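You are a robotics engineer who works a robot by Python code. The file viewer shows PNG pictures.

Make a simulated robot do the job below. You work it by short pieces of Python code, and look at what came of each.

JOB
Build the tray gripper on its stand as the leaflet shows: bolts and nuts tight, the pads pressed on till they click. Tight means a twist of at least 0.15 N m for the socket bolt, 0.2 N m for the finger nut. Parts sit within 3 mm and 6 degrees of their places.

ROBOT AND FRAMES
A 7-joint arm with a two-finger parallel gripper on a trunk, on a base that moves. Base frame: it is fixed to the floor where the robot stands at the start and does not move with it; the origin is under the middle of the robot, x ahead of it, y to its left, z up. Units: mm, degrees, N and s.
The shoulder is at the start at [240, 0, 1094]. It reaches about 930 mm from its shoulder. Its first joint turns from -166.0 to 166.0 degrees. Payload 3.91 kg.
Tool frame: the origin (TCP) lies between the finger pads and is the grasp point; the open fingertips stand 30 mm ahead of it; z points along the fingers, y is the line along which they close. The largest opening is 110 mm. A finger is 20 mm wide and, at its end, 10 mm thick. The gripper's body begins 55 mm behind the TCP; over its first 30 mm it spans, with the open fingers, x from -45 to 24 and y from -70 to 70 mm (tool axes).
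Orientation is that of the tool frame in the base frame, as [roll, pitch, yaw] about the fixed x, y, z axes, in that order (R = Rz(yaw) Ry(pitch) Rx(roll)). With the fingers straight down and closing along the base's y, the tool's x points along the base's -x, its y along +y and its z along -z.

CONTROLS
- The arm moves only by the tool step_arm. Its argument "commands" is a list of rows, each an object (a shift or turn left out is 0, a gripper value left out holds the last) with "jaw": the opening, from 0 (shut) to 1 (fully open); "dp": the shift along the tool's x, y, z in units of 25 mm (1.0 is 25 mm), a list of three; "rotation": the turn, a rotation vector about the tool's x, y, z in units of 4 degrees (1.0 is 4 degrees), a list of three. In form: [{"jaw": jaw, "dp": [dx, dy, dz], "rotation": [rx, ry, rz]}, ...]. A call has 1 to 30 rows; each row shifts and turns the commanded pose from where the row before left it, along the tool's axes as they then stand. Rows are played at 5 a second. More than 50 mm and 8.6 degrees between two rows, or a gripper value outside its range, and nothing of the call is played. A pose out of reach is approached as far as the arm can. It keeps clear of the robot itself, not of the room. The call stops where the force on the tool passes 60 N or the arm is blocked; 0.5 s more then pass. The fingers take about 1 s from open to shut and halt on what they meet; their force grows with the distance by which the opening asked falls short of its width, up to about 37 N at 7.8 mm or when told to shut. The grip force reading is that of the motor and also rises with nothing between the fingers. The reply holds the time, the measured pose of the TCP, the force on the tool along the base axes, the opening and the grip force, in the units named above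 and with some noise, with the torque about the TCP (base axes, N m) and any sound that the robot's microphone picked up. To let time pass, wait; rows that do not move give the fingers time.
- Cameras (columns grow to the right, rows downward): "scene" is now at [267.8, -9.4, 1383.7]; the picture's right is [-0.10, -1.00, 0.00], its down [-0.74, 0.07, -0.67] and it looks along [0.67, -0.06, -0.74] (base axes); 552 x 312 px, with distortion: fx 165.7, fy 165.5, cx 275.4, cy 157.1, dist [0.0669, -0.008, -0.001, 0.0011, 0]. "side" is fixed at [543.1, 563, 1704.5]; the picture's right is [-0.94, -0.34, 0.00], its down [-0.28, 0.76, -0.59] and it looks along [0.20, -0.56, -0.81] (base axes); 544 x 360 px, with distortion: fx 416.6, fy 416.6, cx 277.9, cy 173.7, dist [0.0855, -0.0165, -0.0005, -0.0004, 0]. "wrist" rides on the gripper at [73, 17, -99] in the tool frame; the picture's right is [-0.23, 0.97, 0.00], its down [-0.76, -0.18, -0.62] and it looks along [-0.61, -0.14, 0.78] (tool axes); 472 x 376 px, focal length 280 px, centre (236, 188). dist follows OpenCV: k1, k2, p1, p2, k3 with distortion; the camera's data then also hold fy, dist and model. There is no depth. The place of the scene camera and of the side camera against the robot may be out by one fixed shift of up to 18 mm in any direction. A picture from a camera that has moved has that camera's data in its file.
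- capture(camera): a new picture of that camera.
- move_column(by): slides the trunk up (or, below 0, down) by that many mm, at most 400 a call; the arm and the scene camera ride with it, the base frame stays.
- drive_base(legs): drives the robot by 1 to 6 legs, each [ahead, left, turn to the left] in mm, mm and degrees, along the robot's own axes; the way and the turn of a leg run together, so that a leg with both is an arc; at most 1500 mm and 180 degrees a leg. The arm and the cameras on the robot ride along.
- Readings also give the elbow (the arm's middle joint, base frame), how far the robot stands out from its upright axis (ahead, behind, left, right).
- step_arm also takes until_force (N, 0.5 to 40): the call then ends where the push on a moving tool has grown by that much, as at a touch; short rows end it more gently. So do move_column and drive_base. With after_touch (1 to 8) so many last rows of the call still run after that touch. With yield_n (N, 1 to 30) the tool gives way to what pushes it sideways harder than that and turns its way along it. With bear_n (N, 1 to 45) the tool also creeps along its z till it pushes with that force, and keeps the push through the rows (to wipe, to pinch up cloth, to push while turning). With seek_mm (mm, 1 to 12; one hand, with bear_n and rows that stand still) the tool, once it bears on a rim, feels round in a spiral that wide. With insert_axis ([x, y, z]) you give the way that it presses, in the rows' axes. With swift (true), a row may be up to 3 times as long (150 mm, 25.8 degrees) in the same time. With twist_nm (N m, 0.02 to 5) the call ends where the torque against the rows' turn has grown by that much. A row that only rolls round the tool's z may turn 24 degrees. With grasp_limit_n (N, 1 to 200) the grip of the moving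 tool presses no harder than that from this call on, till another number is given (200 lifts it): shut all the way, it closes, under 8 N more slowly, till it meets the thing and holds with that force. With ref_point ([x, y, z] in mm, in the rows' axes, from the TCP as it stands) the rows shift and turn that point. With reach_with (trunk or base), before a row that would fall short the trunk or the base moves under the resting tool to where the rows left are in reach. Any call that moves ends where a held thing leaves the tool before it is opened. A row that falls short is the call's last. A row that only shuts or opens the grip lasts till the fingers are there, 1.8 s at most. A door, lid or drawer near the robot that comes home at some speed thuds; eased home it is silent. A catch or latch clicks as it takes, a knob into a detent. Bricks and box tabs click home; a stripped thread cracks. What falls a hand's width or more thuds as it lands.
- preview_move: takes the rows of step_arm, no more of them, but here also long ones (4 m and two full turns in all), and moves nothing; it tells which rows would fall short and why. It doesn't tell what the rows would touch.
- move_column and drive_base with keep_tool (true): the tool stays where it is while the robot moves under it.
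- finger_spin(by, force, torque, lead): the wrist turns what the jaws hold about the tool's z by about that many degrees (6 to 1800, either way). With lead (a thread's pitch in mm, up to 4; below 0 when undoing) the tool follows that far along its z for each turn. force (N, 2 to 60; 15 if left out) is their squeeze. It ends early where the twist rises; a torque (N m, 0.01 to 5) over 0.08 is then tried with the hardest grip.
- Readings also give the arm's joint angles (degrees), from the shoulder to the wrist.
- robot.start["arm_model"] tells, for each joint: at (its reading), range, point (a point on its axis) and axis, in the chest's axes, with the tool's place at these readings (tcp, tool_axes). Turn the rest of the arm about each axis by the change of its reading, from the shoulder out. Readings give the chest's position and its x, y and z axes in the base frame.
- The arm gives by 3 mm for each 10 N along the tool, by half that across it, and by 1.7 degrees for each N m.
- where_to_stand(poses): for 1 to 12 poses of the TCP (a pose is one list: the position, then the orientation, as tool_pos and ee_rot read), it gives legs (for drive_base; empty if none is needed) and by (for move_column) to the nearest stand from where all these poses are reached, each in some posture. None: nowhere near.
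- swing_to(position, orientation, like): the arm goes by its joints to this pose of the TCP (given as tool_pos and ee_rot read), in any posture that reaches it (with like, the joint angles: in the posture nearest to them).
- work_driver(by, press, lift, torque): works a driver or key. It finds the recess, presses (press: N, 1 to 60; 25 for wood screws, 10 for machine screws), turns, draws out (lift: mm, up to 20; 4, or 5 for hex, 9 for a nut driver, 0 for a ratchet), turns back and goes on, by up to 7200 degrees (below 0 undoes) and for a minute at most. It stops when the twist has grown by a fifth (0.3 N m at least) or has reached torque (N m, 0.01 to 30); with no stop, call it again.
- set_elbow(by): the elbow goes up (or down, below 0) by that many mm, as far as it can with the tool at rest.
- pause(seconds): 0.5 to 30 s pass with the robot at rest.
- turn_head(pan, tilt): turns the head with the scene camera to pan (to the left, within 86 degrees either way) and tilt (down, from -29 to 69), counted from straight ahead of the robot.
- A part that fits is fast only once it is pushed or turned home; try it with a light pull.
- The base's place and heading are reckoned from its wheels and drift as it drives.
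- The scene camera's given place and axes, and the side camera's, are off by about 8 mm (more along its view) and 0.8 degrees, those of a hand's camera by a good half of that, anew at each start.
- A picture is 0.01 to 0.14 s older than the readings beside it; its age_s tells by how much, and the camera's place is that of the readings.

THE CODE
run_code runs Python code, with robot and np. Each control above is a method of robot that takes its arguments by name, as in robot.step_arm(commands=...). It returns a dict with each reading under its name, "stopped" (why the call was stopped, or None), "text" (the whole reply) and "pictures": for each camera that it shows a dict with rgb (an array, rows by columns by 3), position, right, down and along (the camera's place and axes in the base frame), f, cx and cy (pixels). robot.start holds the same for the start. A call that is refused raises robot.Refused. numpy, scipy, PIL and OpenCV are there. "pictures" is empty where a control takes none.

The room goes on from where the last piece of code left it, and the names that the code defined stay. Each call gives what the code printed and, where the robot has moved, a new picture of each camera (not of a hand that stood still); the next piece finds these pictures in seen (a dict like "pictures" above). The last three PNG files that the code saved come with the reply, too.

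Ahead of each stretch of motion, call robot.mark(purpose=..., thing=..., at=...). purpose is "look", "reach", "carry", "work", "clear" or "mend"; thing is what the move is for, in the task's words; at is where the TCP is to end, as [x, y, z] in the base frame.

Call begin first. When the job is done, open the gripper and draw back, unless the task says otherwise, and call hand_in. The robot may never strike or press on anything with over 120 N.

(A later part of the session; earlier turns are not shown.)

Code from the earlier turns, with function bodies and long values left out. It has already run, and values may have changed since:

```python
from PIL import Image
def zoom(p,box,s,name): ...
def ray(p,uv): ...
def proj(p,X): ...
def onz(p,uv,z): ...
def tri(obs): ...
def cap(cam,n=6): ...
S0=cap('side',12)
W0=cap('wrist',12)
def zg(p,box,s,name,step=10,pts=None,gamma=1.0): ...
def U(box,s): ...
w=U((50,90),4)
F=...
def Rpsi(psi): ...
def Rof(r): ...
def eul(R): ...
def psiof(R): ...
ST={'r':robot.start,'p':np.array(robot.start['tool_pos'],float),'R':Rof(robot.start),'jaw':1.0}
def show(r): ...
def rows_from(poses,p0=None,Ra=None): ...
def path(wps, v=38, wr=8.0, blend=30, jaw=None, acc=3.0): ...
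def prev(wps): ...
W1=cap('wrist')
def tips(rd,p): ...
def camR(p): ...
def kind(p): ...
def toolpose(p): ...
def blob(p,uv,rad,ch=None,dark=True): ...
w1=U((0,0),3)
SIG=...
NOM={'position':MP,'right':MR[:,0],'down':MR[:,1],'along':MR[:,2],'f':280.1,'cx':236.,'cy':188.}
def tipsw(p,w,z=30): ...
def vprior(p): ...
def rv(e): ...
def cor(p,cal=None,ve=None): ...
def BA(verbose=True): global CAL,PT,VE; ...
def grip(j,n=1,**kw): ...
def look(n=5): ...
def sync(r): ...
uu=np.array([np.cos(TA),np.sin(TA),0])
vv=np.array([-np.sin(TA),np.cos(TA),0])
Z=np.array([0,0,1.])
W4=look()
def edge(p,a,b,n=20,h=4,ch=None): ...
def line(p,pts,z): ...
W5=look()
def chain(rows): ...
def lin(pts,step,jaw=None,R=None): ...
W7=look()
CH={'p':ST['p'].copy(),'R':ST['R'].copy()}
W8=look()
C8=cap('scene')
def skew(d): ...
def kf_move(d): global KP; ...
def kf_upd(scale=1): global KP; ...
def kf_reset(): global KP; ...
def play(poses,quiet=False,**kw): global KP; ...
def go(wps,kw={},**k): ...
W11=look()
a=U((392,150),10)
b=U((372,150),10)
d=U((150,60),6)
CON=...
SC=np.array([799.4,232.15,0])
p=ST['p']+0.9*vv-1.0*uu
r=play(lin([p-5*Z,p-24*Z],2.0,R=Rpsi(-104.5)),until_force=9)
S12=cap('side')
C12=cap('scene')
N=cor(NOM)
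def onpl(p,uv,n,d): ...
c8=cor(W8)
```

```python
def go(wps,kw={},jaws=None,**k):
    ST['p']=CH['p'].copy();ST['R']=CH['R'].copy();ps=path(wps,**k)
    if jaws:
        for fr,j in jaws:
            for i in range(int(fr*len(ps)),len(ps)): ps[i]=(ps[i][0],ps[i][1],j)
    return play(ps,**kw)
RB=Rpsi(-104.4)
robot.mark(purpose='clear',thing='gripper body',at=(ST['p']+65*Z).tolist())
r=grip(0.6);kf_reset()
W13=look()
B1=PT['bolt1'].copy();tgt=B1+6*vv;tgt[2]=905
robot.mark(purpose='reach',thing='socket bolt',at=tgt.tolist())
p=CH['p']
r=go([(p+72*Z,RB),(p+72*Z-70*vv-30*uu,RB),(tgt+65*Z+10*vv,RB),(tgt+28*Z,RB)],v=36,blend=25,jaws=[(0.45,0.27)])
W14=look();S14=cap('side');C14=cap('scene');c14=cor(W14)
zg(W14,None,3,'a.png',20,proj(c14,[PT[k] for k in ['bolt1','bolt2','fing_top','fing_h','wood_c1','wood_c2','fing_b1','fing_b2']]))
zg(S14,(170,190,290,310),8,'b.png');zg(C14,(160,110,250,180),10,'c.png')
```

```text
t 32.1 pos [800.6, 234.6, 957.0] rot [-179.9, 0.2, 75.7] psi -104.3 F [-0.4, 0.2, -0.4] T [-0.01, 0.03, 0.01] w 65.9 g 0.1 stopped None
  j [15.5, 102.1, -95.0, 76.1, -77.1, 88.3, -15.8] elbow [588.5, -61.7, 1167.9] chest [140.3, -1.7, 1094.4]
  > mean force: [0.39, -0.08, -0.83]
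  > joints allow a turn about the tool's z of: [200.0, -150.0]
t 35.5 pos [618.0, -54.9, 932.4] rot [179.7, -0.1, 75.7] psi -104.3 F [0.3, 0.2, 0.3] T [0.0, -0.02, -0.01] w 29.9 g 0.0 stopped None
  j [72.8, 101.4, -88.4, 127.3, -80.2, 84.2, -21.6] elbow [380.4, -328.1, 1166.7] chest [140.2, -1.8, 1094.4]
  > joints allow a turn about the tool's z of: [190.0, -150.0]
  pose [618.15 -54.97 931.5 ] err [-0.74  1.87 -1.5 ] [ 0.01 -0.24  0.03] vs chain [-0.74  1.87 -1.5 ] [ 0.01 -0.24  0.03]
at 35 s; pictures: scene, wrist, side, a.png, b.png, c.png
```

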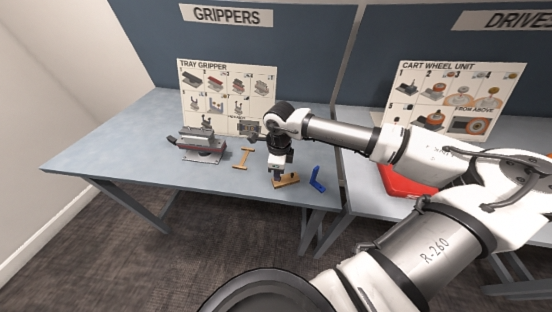

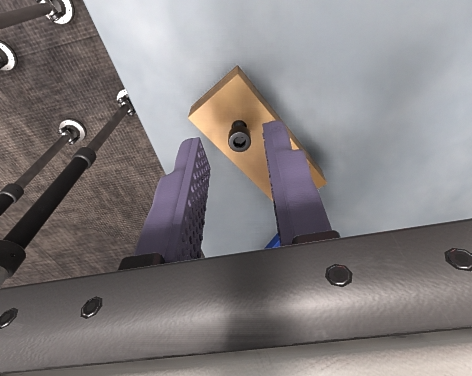

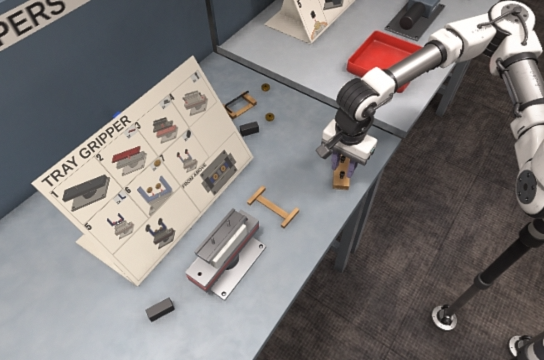

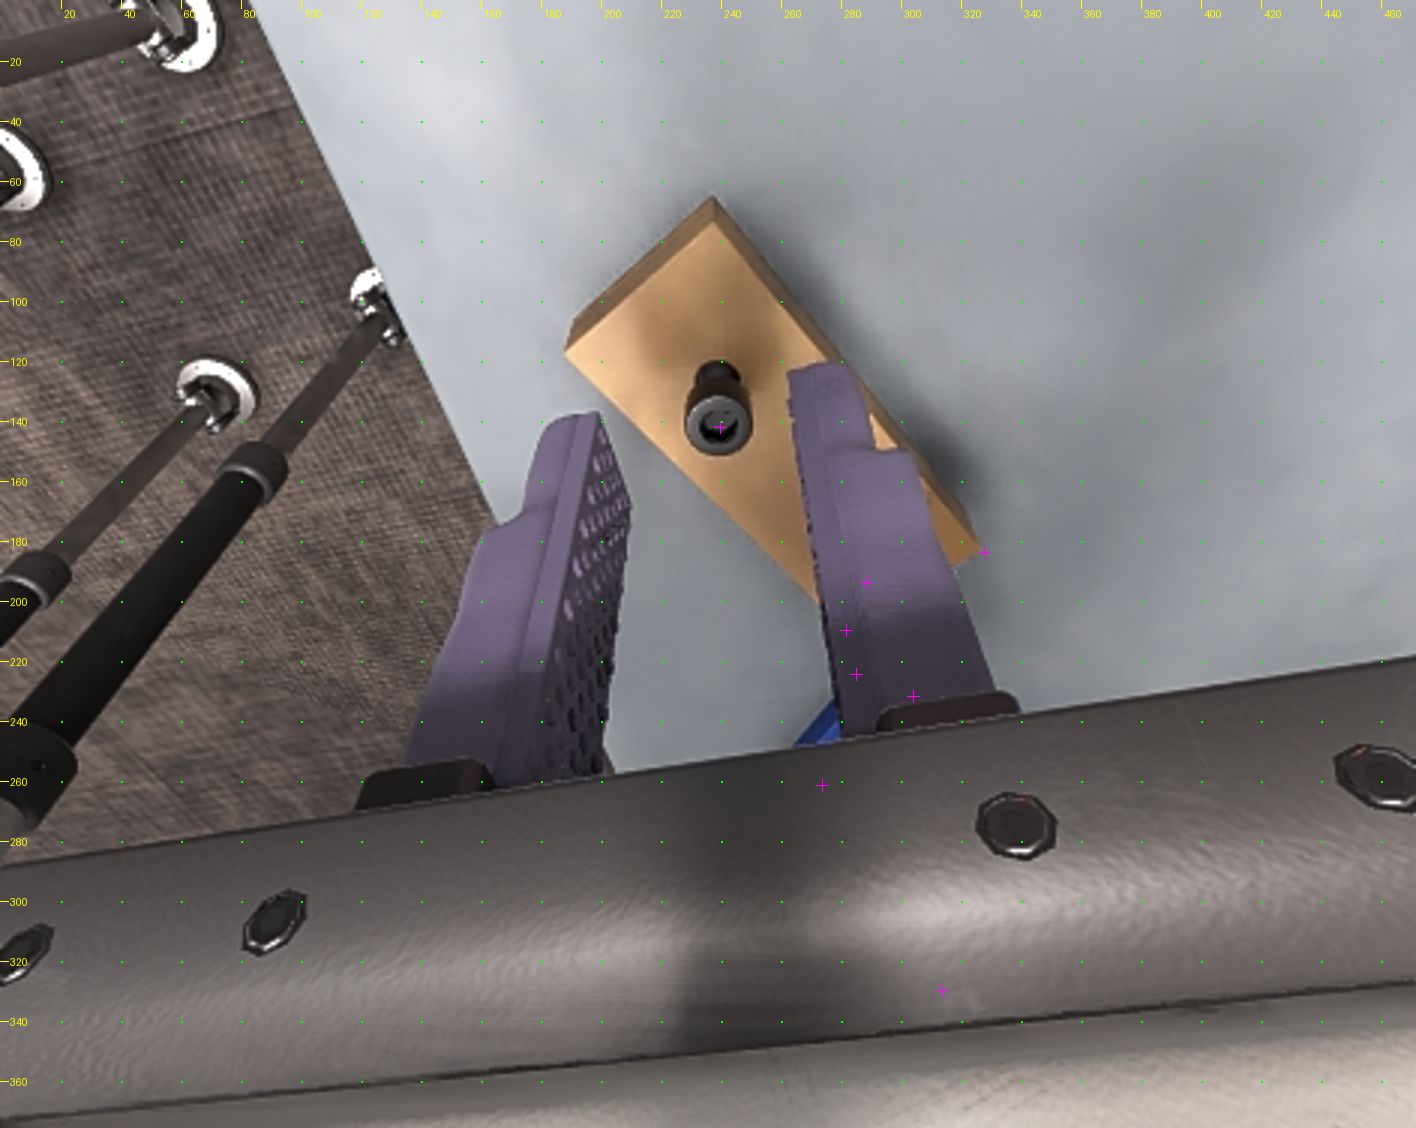

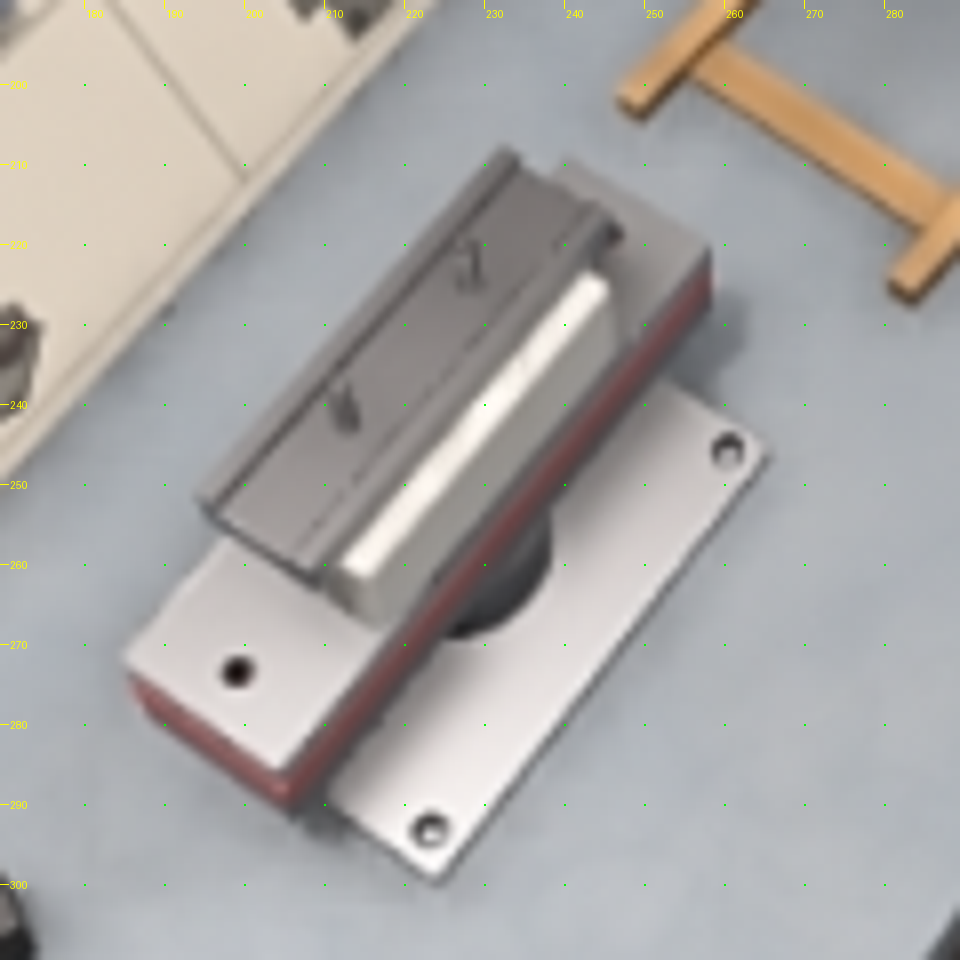

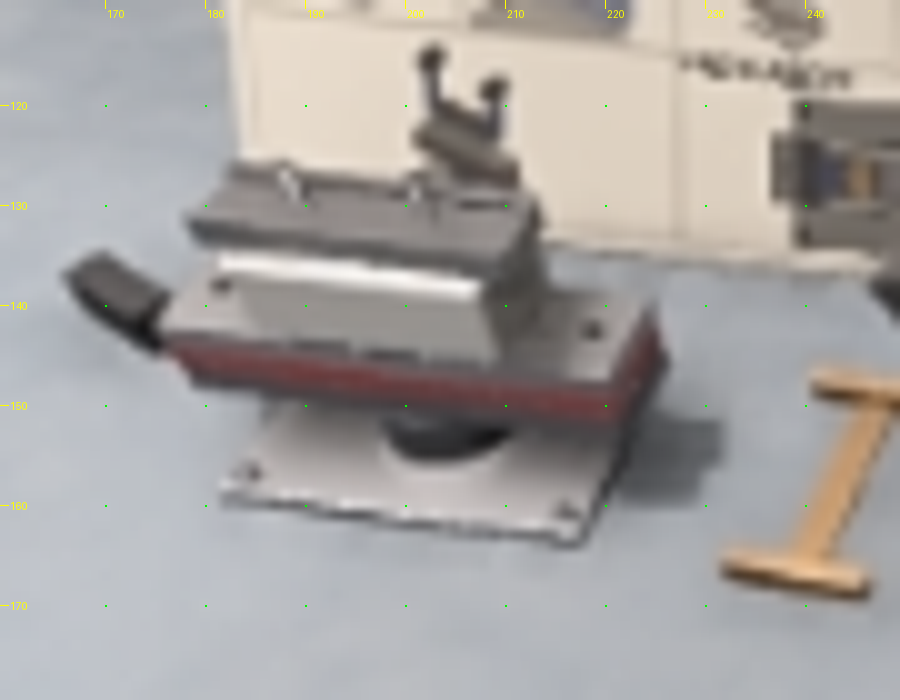

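```python
F['bolt1'].append((W14,w1(718.5,425)));SIG['bolt1']=.7
B1=onz(c14,w1(718.5,425),883);print(B1)
tgt=B1+5*vv;tgt[2]=905
r=go([(tgt+10*Z,RB),(tgt,RB)],v=10,blend=5,jaw=0.22)
r=grip(0)
W15=look();c15=cor(W15)
zg(W15,(180,90,300,190),10,'a.png',10,proj(N,[[x,0,22] for x in (-10,-5,0,5,10)]))
```

```text
[617.31 -62.16 883.  ]
t 36.7 pos [619.1, -58.7, 905.6] rot [179.8, -0.1, 75.7] psi -104.3 F [-0.8, 0.7, 0.7] T [0.0, -0.01, 0.04] w 24.0 g 0.2 stopped None
  j [72.5, 99.7, -92.1, 127.2, -83.7, 82.3, -21.6] elbow [381.8, -325.2, 1152.1] chest [140.2, -1.8, 1094.4]
  > joints allow a turn about the tool's z of: [190.0, -150.0]
  pose [619.24 -58.77 905.27] err [ 0.69 -1.45  0.27] [ 0.01 -0.19  0.08] vs chain [ 0.69 -1.45  0.27] [ 0.01 -0.19  0.08]
t 37.5 pos [619.1, -58.6, 905.7] rot [179.8, -0.1, 75.7] psi -104.3 F [0.3, 0.5, -0.7] T [-0.01, -0.03, 0.03] w 11.6 g 37.1 stopped None
  j [72.5, 99.7, -92.1, 127.2, -83.7, 82.3, -21.6] elbow [381.8, -325.2, 1152.1] chest [140.2, -1.8, 1094.4]
  > mean force: [0.08, -0.3, -0.09]
  > joints allow a turn about the tool's z of: [190.0, -150.0]
at 38 s; pictures: scene, wrist, side, a.png
```

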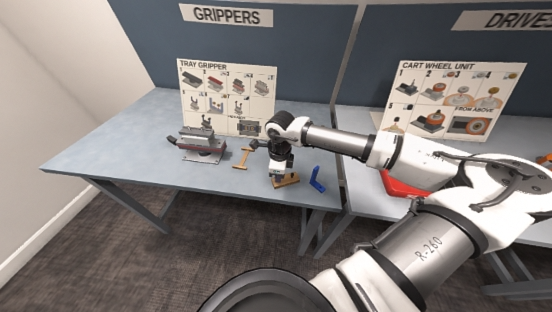

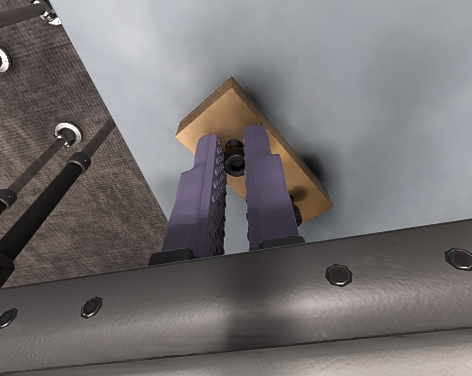

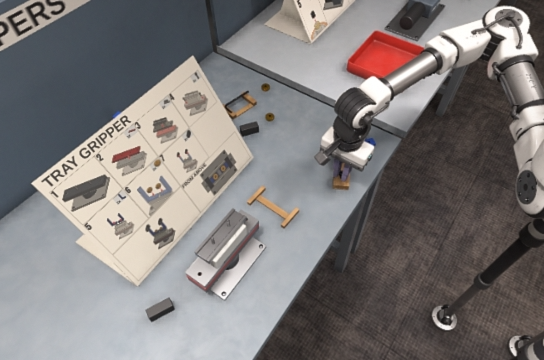

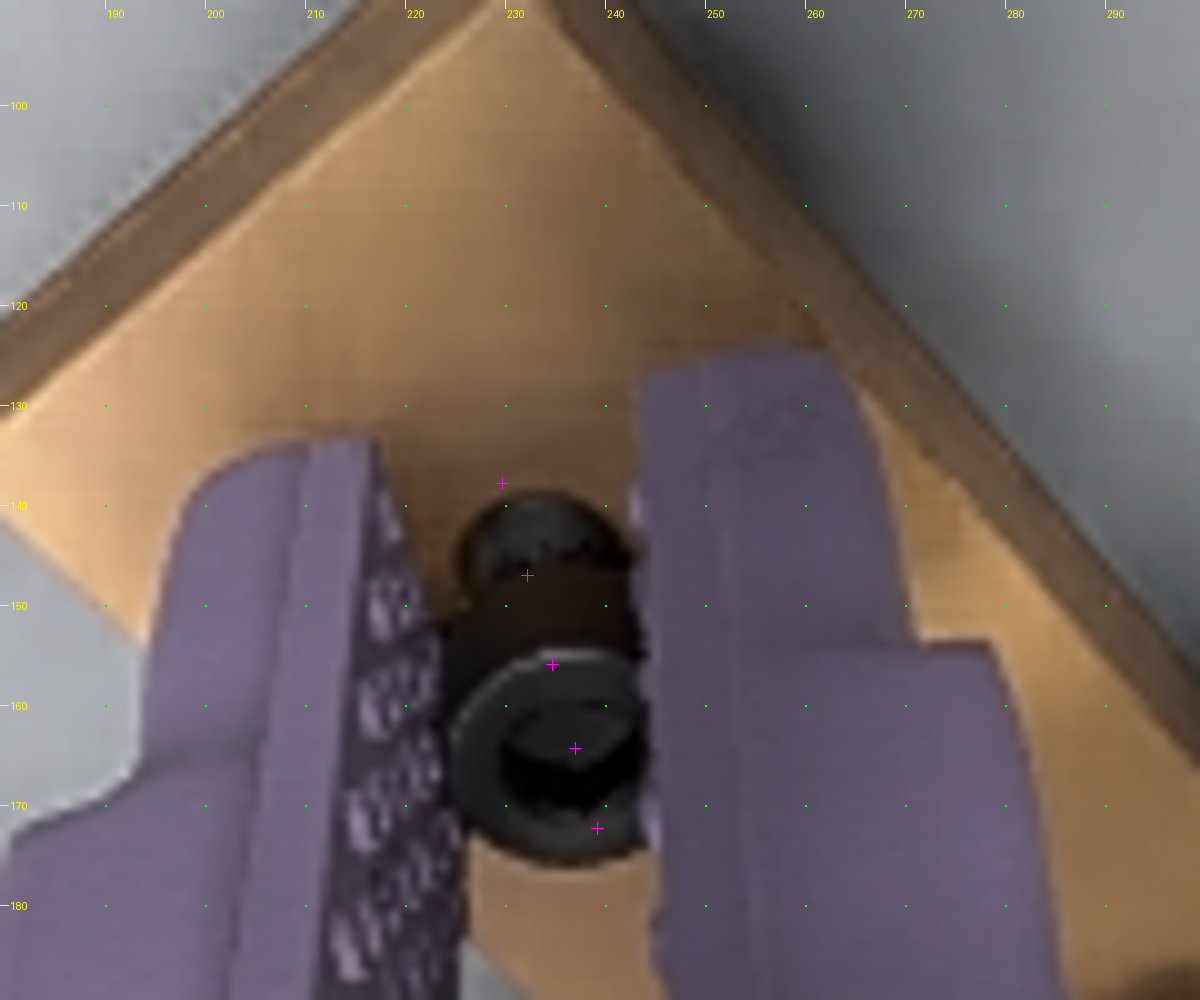

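```python
HL=SC+76*vv;HR=SC-76*vv;ZF=916.3
tgt=HL+5.5*vv+980*Z
robot.mark(purpose='carry',thing='socket bolt',at=(HL+5.5*vv+953*Z).tolist())
p=CH['p']
r=go([(p+45*Z,RB),(SC-75*uu+30*vv+1000*Z,RB),(tgt+6*vv-18*uu+17*Z,RB),(tgt,RB)],v=30,blend=20,acc=5)
W16=look();S16=cap('side');C16=cap('scene');c16=cor(W16)
zg(W16,(180,90,300,190),10,'a.png',10,np.r_[proj(N,[[x,0,22] for x in (-10,-5,0,5,10)]),proj(c16,HL+ZF*Z)])
zg(W16,None,3,'b.png',20);zg(S16,(170,220,250,300),12,'c.png')
```

```text
t 42.4 pos [820.5, 308.9, 979.4] rot [179.7, -0.1, 75.7] psi -104.3 F [-0.2, 0.0, 0.2] T [-0.01, 0.03, 0.0] w 11.6 g 36.7 stopped None
  j [1.1, 102.3, -96.0, 58.3, -76.6, 91.3, -19.1] elbow [594.3, 30.4, 1167.0] chest [140.2, -1.7, 1094.4]
  > joints allow a turn about the tool's z of: [190.0, -150.0]
  pose [820.36 309.64 979.27] err [ 0.69 -1.45 -0.73] [ 0.   -0.31  0.07] vs chain [ 0.69 -1.45 -0.73] [ 0.   -0.31  0.07]
at 42 s; pictures: scene, wrist, side, a.png, b.png, c.png
```

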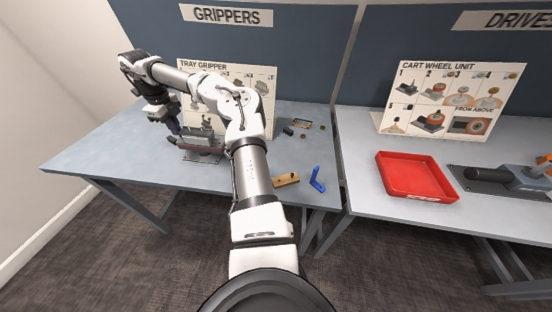

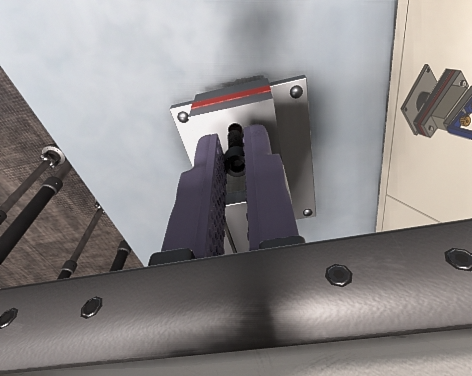

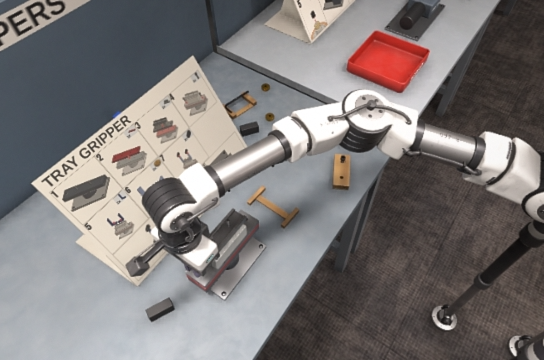

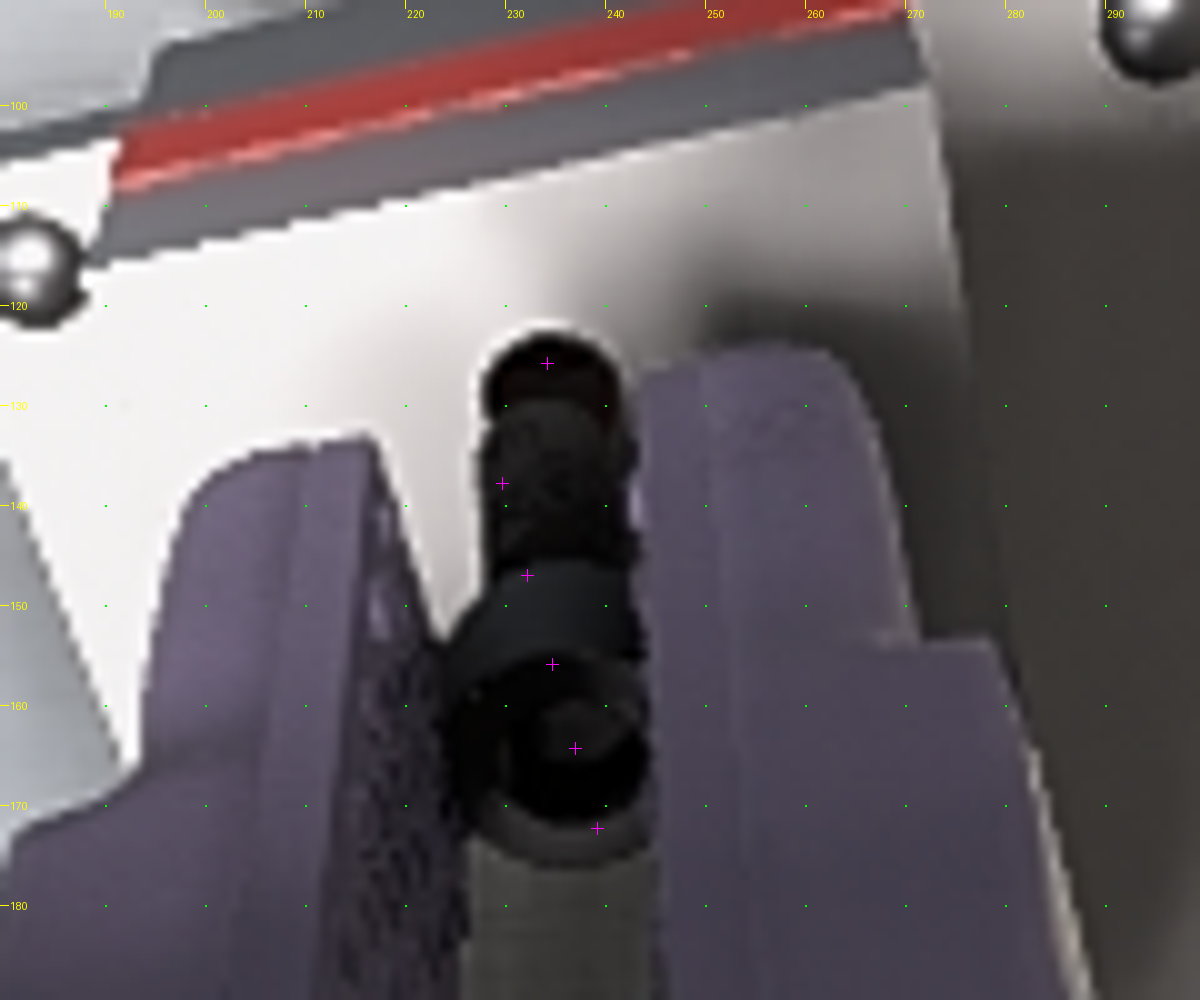

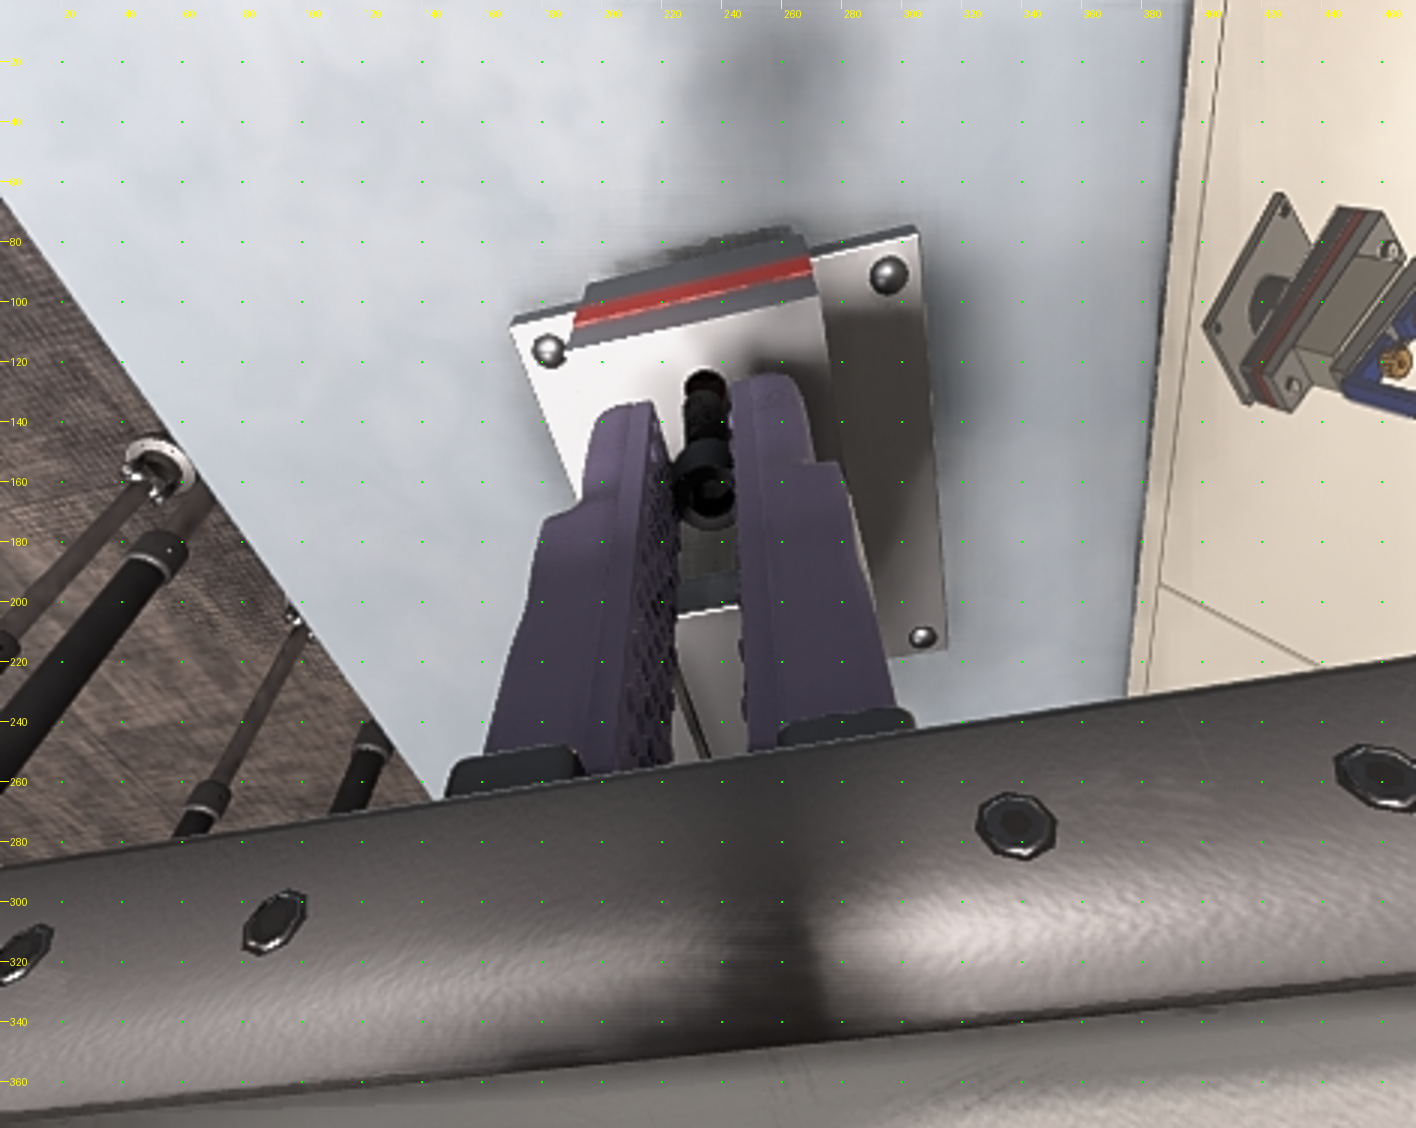

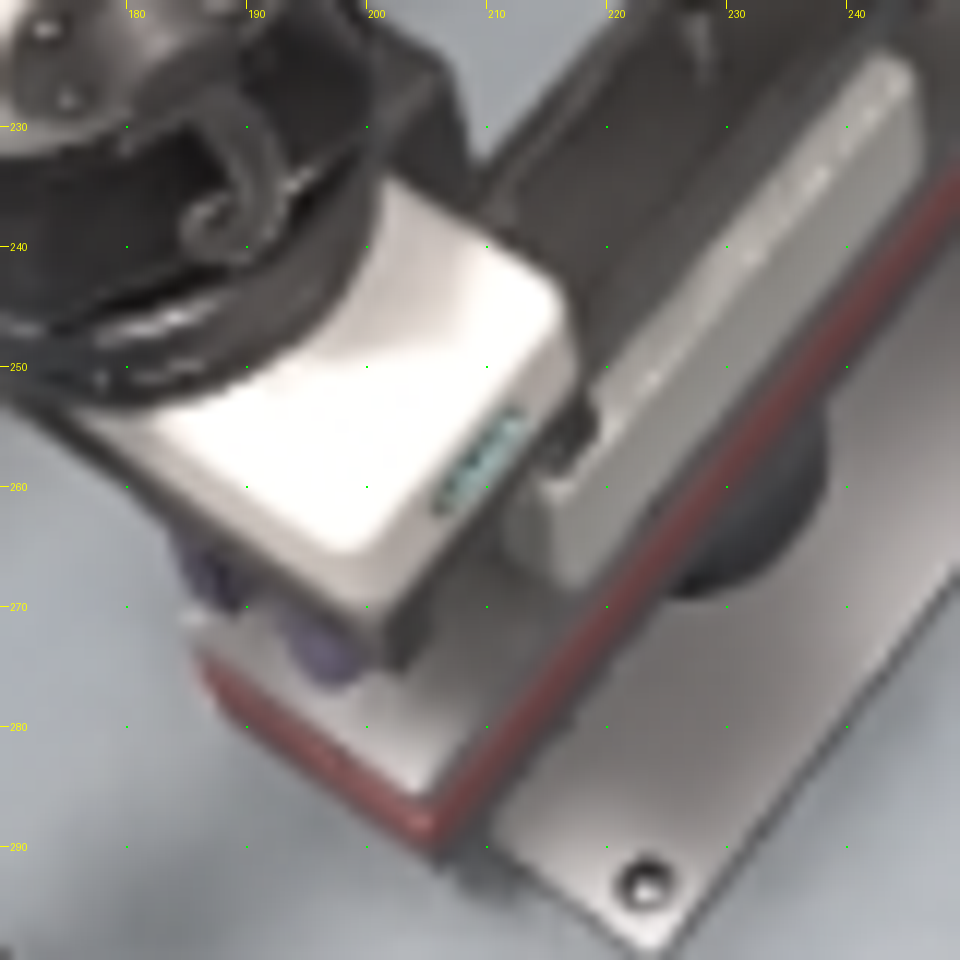

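```python
a=U((180,90),10)
for z in (61,63,65):
    A,B=onz(N,a(88,268),z),onz(N,a(929,87),z)
    print(z,'hole',onz(N,(234.7,129.0),z),'corners',A,B,np.linalg.norm(A-B))
for z in (20,22):print('head',onz(N,(236.3,165.2),z),'tip',onz(N,(235.2,135.6),z+32.5))
F['stand_footBR'].append((W16,w1(922,637)))
F['fl_c1']=[(W16,a(88,268)),(S14,U((170,190),8)(277,768))];F['fl_c2']=[(W16,a(929,87)),(S14,U((170,190),8)(124,660))]
F['fl_hL']=[(W16,(234.7,129.0)),(S14,blob(S14,U((170,190),8)(237,671),4)),(C14,blob(C14,U((160,110),10)(221,286),2.5))]
SIG['fl_c1']=SIG['fl_c2']=.7
BA(['fl','bolt']);N=cor(NOM);c16=cor(W16);print(c16['tcp'],c16['tR'].T@(PT['fl_hL']-c16['tcp']))
zg(W16,(215,115,255,180),16,'a.png',5,gamma=.5)
```

```text
61 hole [-5.47 -1.34 61.  ] corners [  8.57 -25.86  61.  ] [ 8.2  23.52 61.  ] 49.383282400119796
63 hole [-6.46 -1.58 63.  ] corners [  7.76 -26.42  63.  ] [ 7.38 23.61 63.  ] 50.026438042682614
65 hole [-7.45 -1.81 65.  ] corners [  6.96 -26.97  65.  ] [ 6.57 23.7  65.  ] 50.66959368524544
head [-4.09 -0.16 20.  ] tip [-5.4  -1.02 52.5 ]
head [-5.42 -0.46 22.  ] tip [-6.45 -1.26 54.5 ]
{'wrist': array([ 0.45, -2.53,  6.61, -0.33,  0.1 ,  0.09]), 'side': array([-4.82, -2.53, -8.12,  0.14, -0.51,  0.07]), 'scene': array([-1.06,  2.78, 11.33, -0.1 ,  0.79, -0.32])} 30.971194950342824 [0.38 0.38 0.49 0.13 0.11 0.12]
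 view [ 0.16 -0.13  0.85 -0.02 -0.04  0.08] [ 0.35 -0.09  0.89 -0.02 -0.07  0.06]
 view [ 0.17 -0.64  0.07  0.04 -0.01  0.04] [ 0.14 -0.74  0.13  0.02 -0.    0.03]
 view [-0.42 -0.07  0.57  0.03  0.05  0.05] [-0.27 -0.12  0.64  0.01  0.02  0.08]
 view [-0.36  0.09  0.43 -0.05  0.01  0.11] [-0.3   0.05  0.44 -0.04 -0.01  0.07]
bolt1 [617.3 -62.3 883. ] [0.3, 0.2, 0.4, 0.1]
bolt2 [ 628.3 -111.8  883. ] [0.1, 0.2, 0.3, 0.1]
fl_c1 [797.7 324.3 917.7] [0.0, 0.1]
fl_c2 [845.6 312.4 919.7] [0.0, 0.0]
fl_hL [818.  304.7 917.9] [0.1, 0.2, 0.1]
[820.39 309.74 979.21] [-5.56 -1.37 61.27]
at 42 s; pictures: a.png
```

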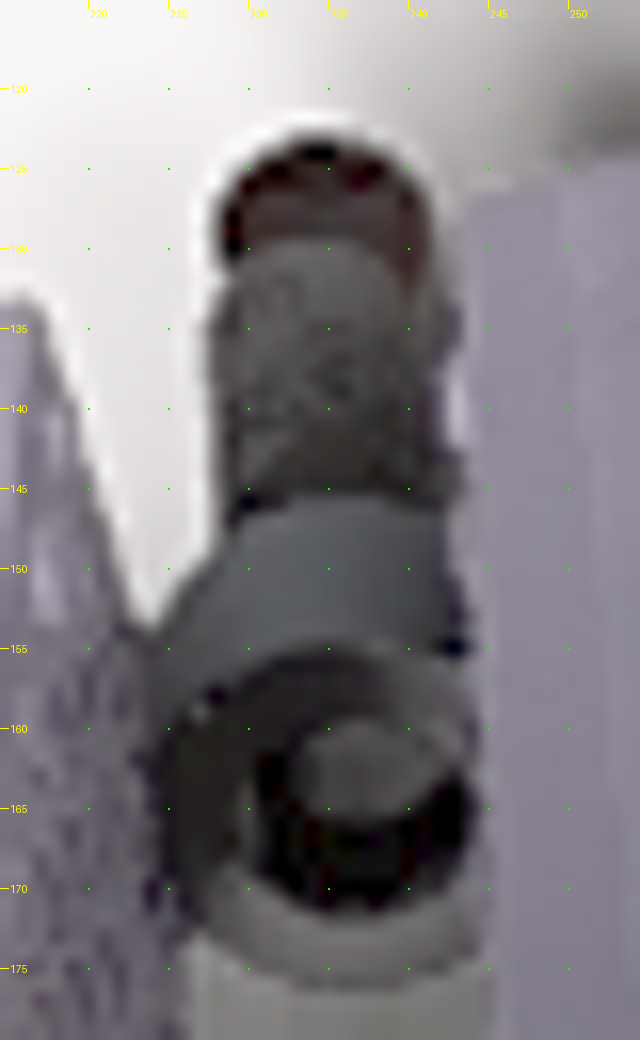

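```python
sync(r);p=ST['p']-0.6*uu-0.3*vv
r=play(lin([p-3*Z,p-34*Z],2.0),until_force=4)
W17=look();S17=cap('side');C17=cap('scene');c17=cor(W17)
zg(W17,(180,100,300,200),10,'a.png',10,proj(c17,PT['fl_hL']),gamma=.7)
```

```text
t 46.4 pos [818.8, 309.6, 951.0] rot [179.7, 0.0, 75.6] psi -104.4 F [4.6, 0.1, 0.2] T [0.02, -0.05, 0.0] w 11.6 g 38.2 stopped stopped in row 18: the force on the tool changed by as much as was asked; the commanded pose now lies on the row's line, as far along as the tool got
  j [1.7, 100.3, -97.1, 60.0, -77.8, 89.0, -18.1] elbow [596.0, 24.5, 1153.5] chest [140.4, -1.8, 1094.4]
  > joints allow a turn about the tool's z of: [190.0, -150.0]
  > stopped in row 18: the force on the tool changed by as much as was asked; the commanded pose now lies on the row's line, as far along as the tool got
  pose [818.97 309.63 950.63] err [-0.73  0.13  5.35] [-0.16  0.06 -0.09] vs chain [-0.17 -0.87  4.81] [-0.13 -0.2   0.01]
at 46 s; pictures: scene, wrist, side, a.png
```

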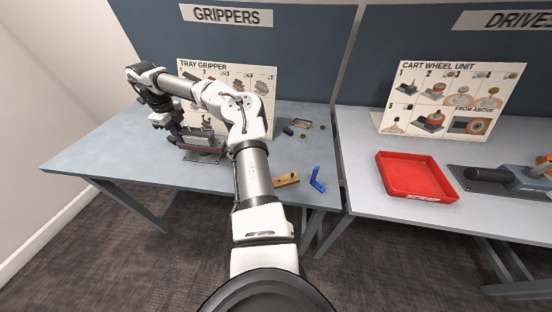

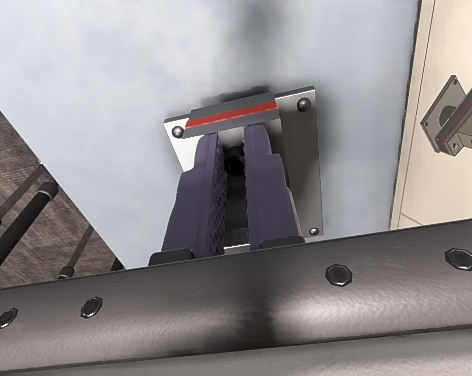

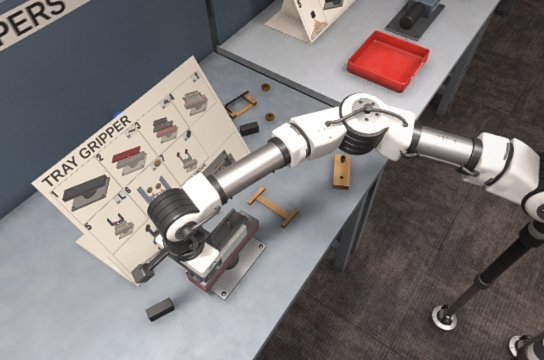

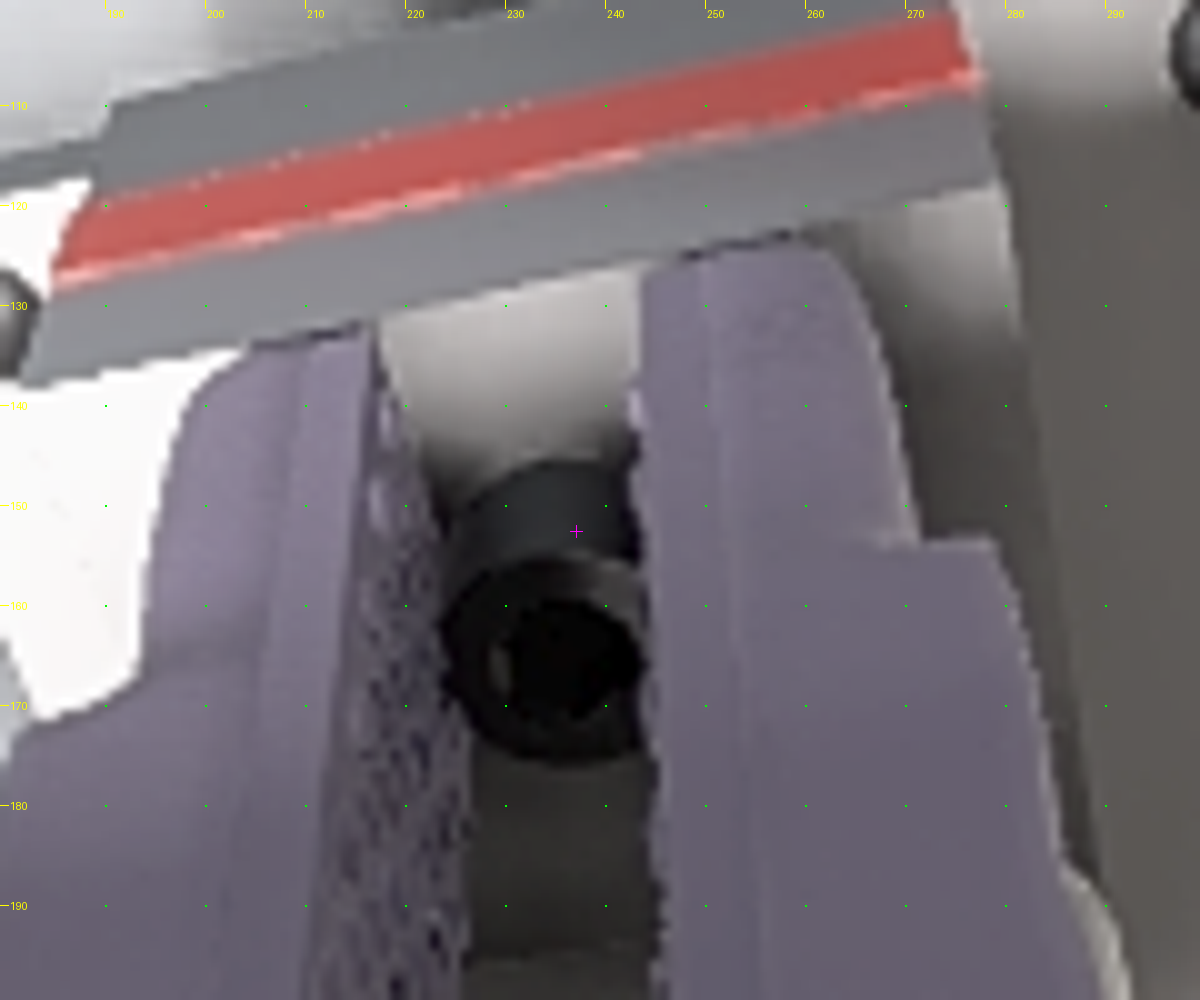

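```python
def tq(r,ref):
    R=Rof(r);return (np.array(r['ft_torque'])-np.cross(R@np.array(ref)/1000,r['contact_force']))[2]
def brief(tag,r,ref=(0,0,0)):
    ex=[l for l in r['text'].split('\n') if any(k in l.lower() for k in('sound','hear','click','crack','thud','mean'))]
    print(tag,'t',r['t'],r['tool_pos'],'psi %.1f'%psiof(Rof(r)),'F',r['contact_force'],'T',r['ft_torque'],'Tax %.2f'%tq(r,ref),'w',r['width'],'g',r['grip_force'],r['stopped'] or '',ex)
def roll(deg,n,ref,dz=0,first=None,**kw):
    rows=[{'rotation':[0,0,deg/n/4],'dp':[0,0,dz/n/25]} for i in range(n)]
    return robot.step_arm(commands=(first or [])+rows,ref_point=list(ref),**kw)
REF=[-5.6,-0.4,0]
robot.mark(purpose='work',thing='socket bolt',at=ST['p'].tolist())
r=roll(26,3,REF,dz=0.3,first=[{'dp':[0,0.6/25,0.8/25]}],twist_nm=0.15);brief('turn',r,REF);sync(r)
Wa=look(3)
r=robot.step_arm(commands=[{'jaw':17/110}]);brief('open',r,REF);sync(r)
Wb=look(3)
def strip(ps,box,s,name,gamma=.6,pts=None):
    ims=[]
    for i,p in enumerate(ps):
        zg(p,box,s,'_t.jpg',10,None if pts is None else pts[i],gamma=gamma);ims.append(np.array(Image.open('_t.jpg')))
    n=min(len(ims),4)
    while len(ims)%n: ims.append(ims[0]*0)
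    Image.fromarray(np.vstack([np.hstack(ims[i:i+n]) for i in range(0,len(ims),n)])).save(name)
strip([Wa,Wb],(190,110,290,210),7,'a.png')
```

```text
turn t 47.5 [820.5, 310.3, 951.4] psi -130.1 F [-1.3, -1.5, 2.1] T [-0.03, 0.05, 0.02] Tax 0.02 w 11.6 g 36.8  []
open t 48.2 [821.5, 308.4, 949.6] psi -130.3 F [0.1, 0.3, 0.7] T [0.03, 0.03, -0.02] Tax -0.02 w 16.4 g 0.1  ['mean force: [-0.56, -0.31, 1.75]']
at 48 s; pictures: scene, wrist, side, a.png
```

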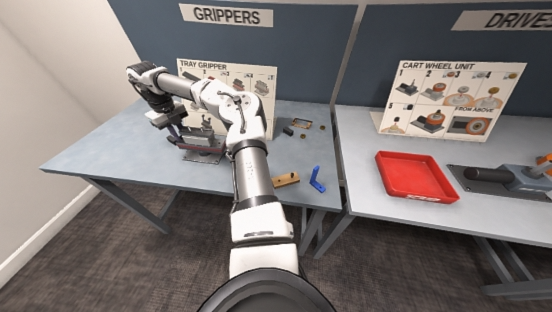

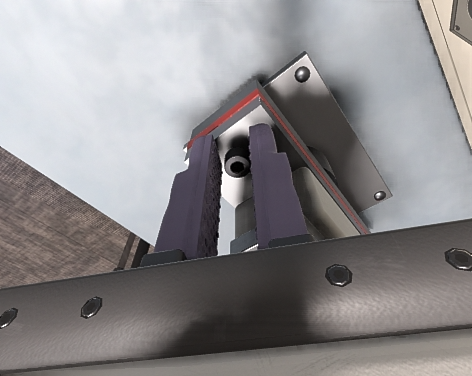

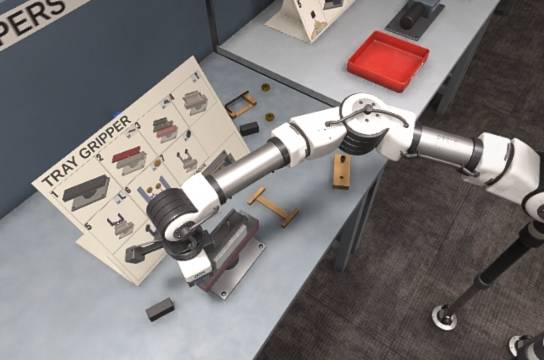

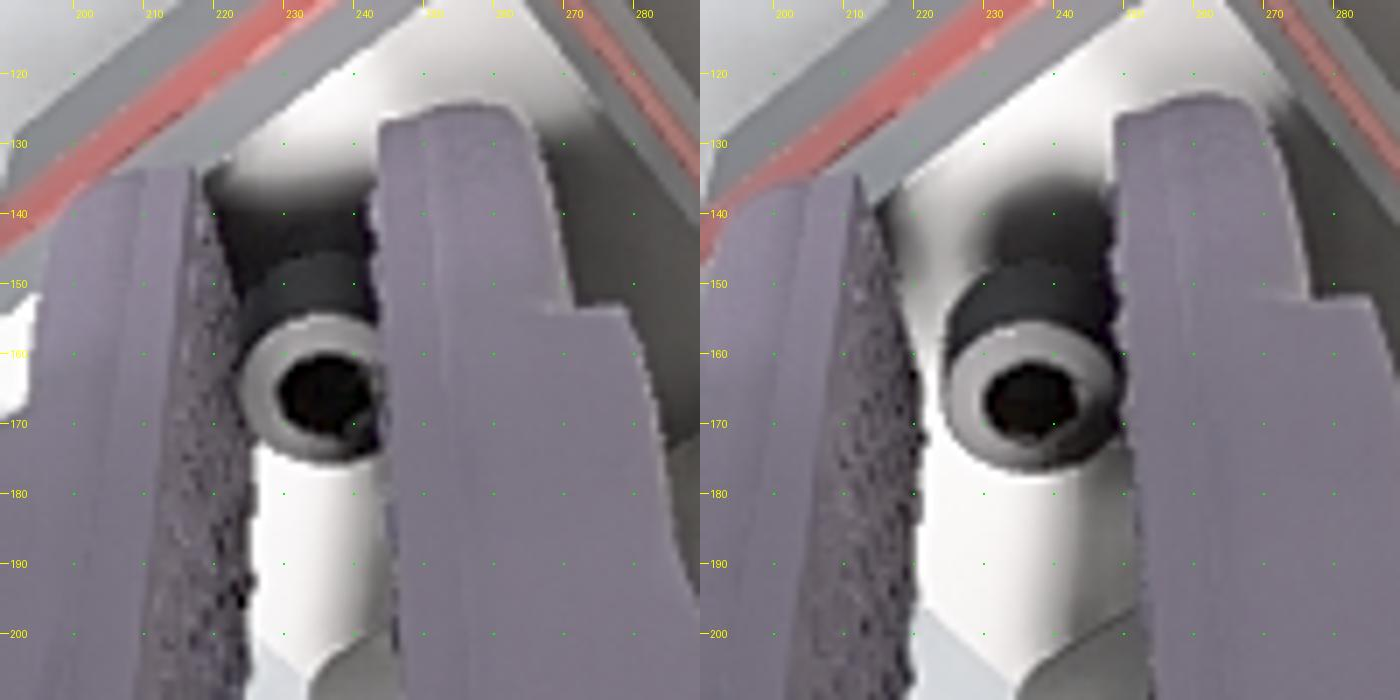

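```python
PS=[]
for k in range(2):
    r=roll(-52,4,REF);brief('back',r,REF);sync(r);PS.append(look(3))
    if np.linalg.norm(r['contact_force'])>5 or r['stopped']: break
    r=robot.step_arm(commands=[{'jaw':0}]);brief('shut',r,REF)
    r=roll(52,4,REF,dz=0.15,twist_nm=0.2);brief('turn',r,REF);sync(r);PS.append(look(3))
    if r['stopped']: break
    r=robot.step_arm(commands=[{'jaw':17.3/110}]);brief('open',r,REF)
sync(r)
strip(PS,(205,125,265,205),6,'a.png')
```

```text
back t 49.5 [817.0, 310.3, 950.7] psi -78.0 F [-0.3, -0.2, -0.1] T [-0.01, 0.02, 0.02] Tax 0.02 w 16.4 g 0.0  []
shut t 50.0 [817.4, 310.3, 950.8] psi -78.4 F [1.5, 0.3, 0.2] T [0.0, -0.02, 0.0] Tax -0.01 w 11.6 g 37.5  ['mean force: [0.68, 0.21, -0.02]']
turn t 51.2 [821.4, 309.0, 951.2] psi -130.1 F [2.5, 1.4, 2.7] T [0.03, 0.01, 0.01] Tax 0.01 w 11.6 g 37.4  []
open t 52.5 [821.4, 309.1, 951.2] psi -130.4 F [-0.1, 1.3, -0.7] T [0.0, 0.0, 0.0] Tax 0.01 w 17.8 g 0.0  ['mean force: [0.32, -0.2, 0.0]']
back t 53.8 [816.0, 310.1, 950.8] psi -78.0 F [-1.2, 0.5, -0.8] T [-0.01, -0.01, -0.04] Tax -0.03 w 17.8 g 0.5  []
shut t 54.5 [817.0, 309.3, 950.8] psi -78.1 F [3.5, 2.1, 0.1] T [0.02, -0.05, 0.02] Tax -0.00 w 11.4 g 37.0  ['mean force: [1.71, 1.34, 0.46]']
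turn t 55.7 [821.2, 309.9, 949.5] psi -130.5 F [2.9, 2.8, 2.1] T [0.0, -0.04, 0.0] Tax -0.00 w 11.4 g 37.1  []
open t 56.9 [821.3, 310.0, 949.5] psi -130.4 F [-0.3, -0.4, 0.4] T [0.01, -0.01, 0.01] Tax 0.01 w 17.6 g 0.0  ['mean force: [0.27, 0.33, -0.21]']
at 57 s; pictures: scene, wrist, side, a.png
```

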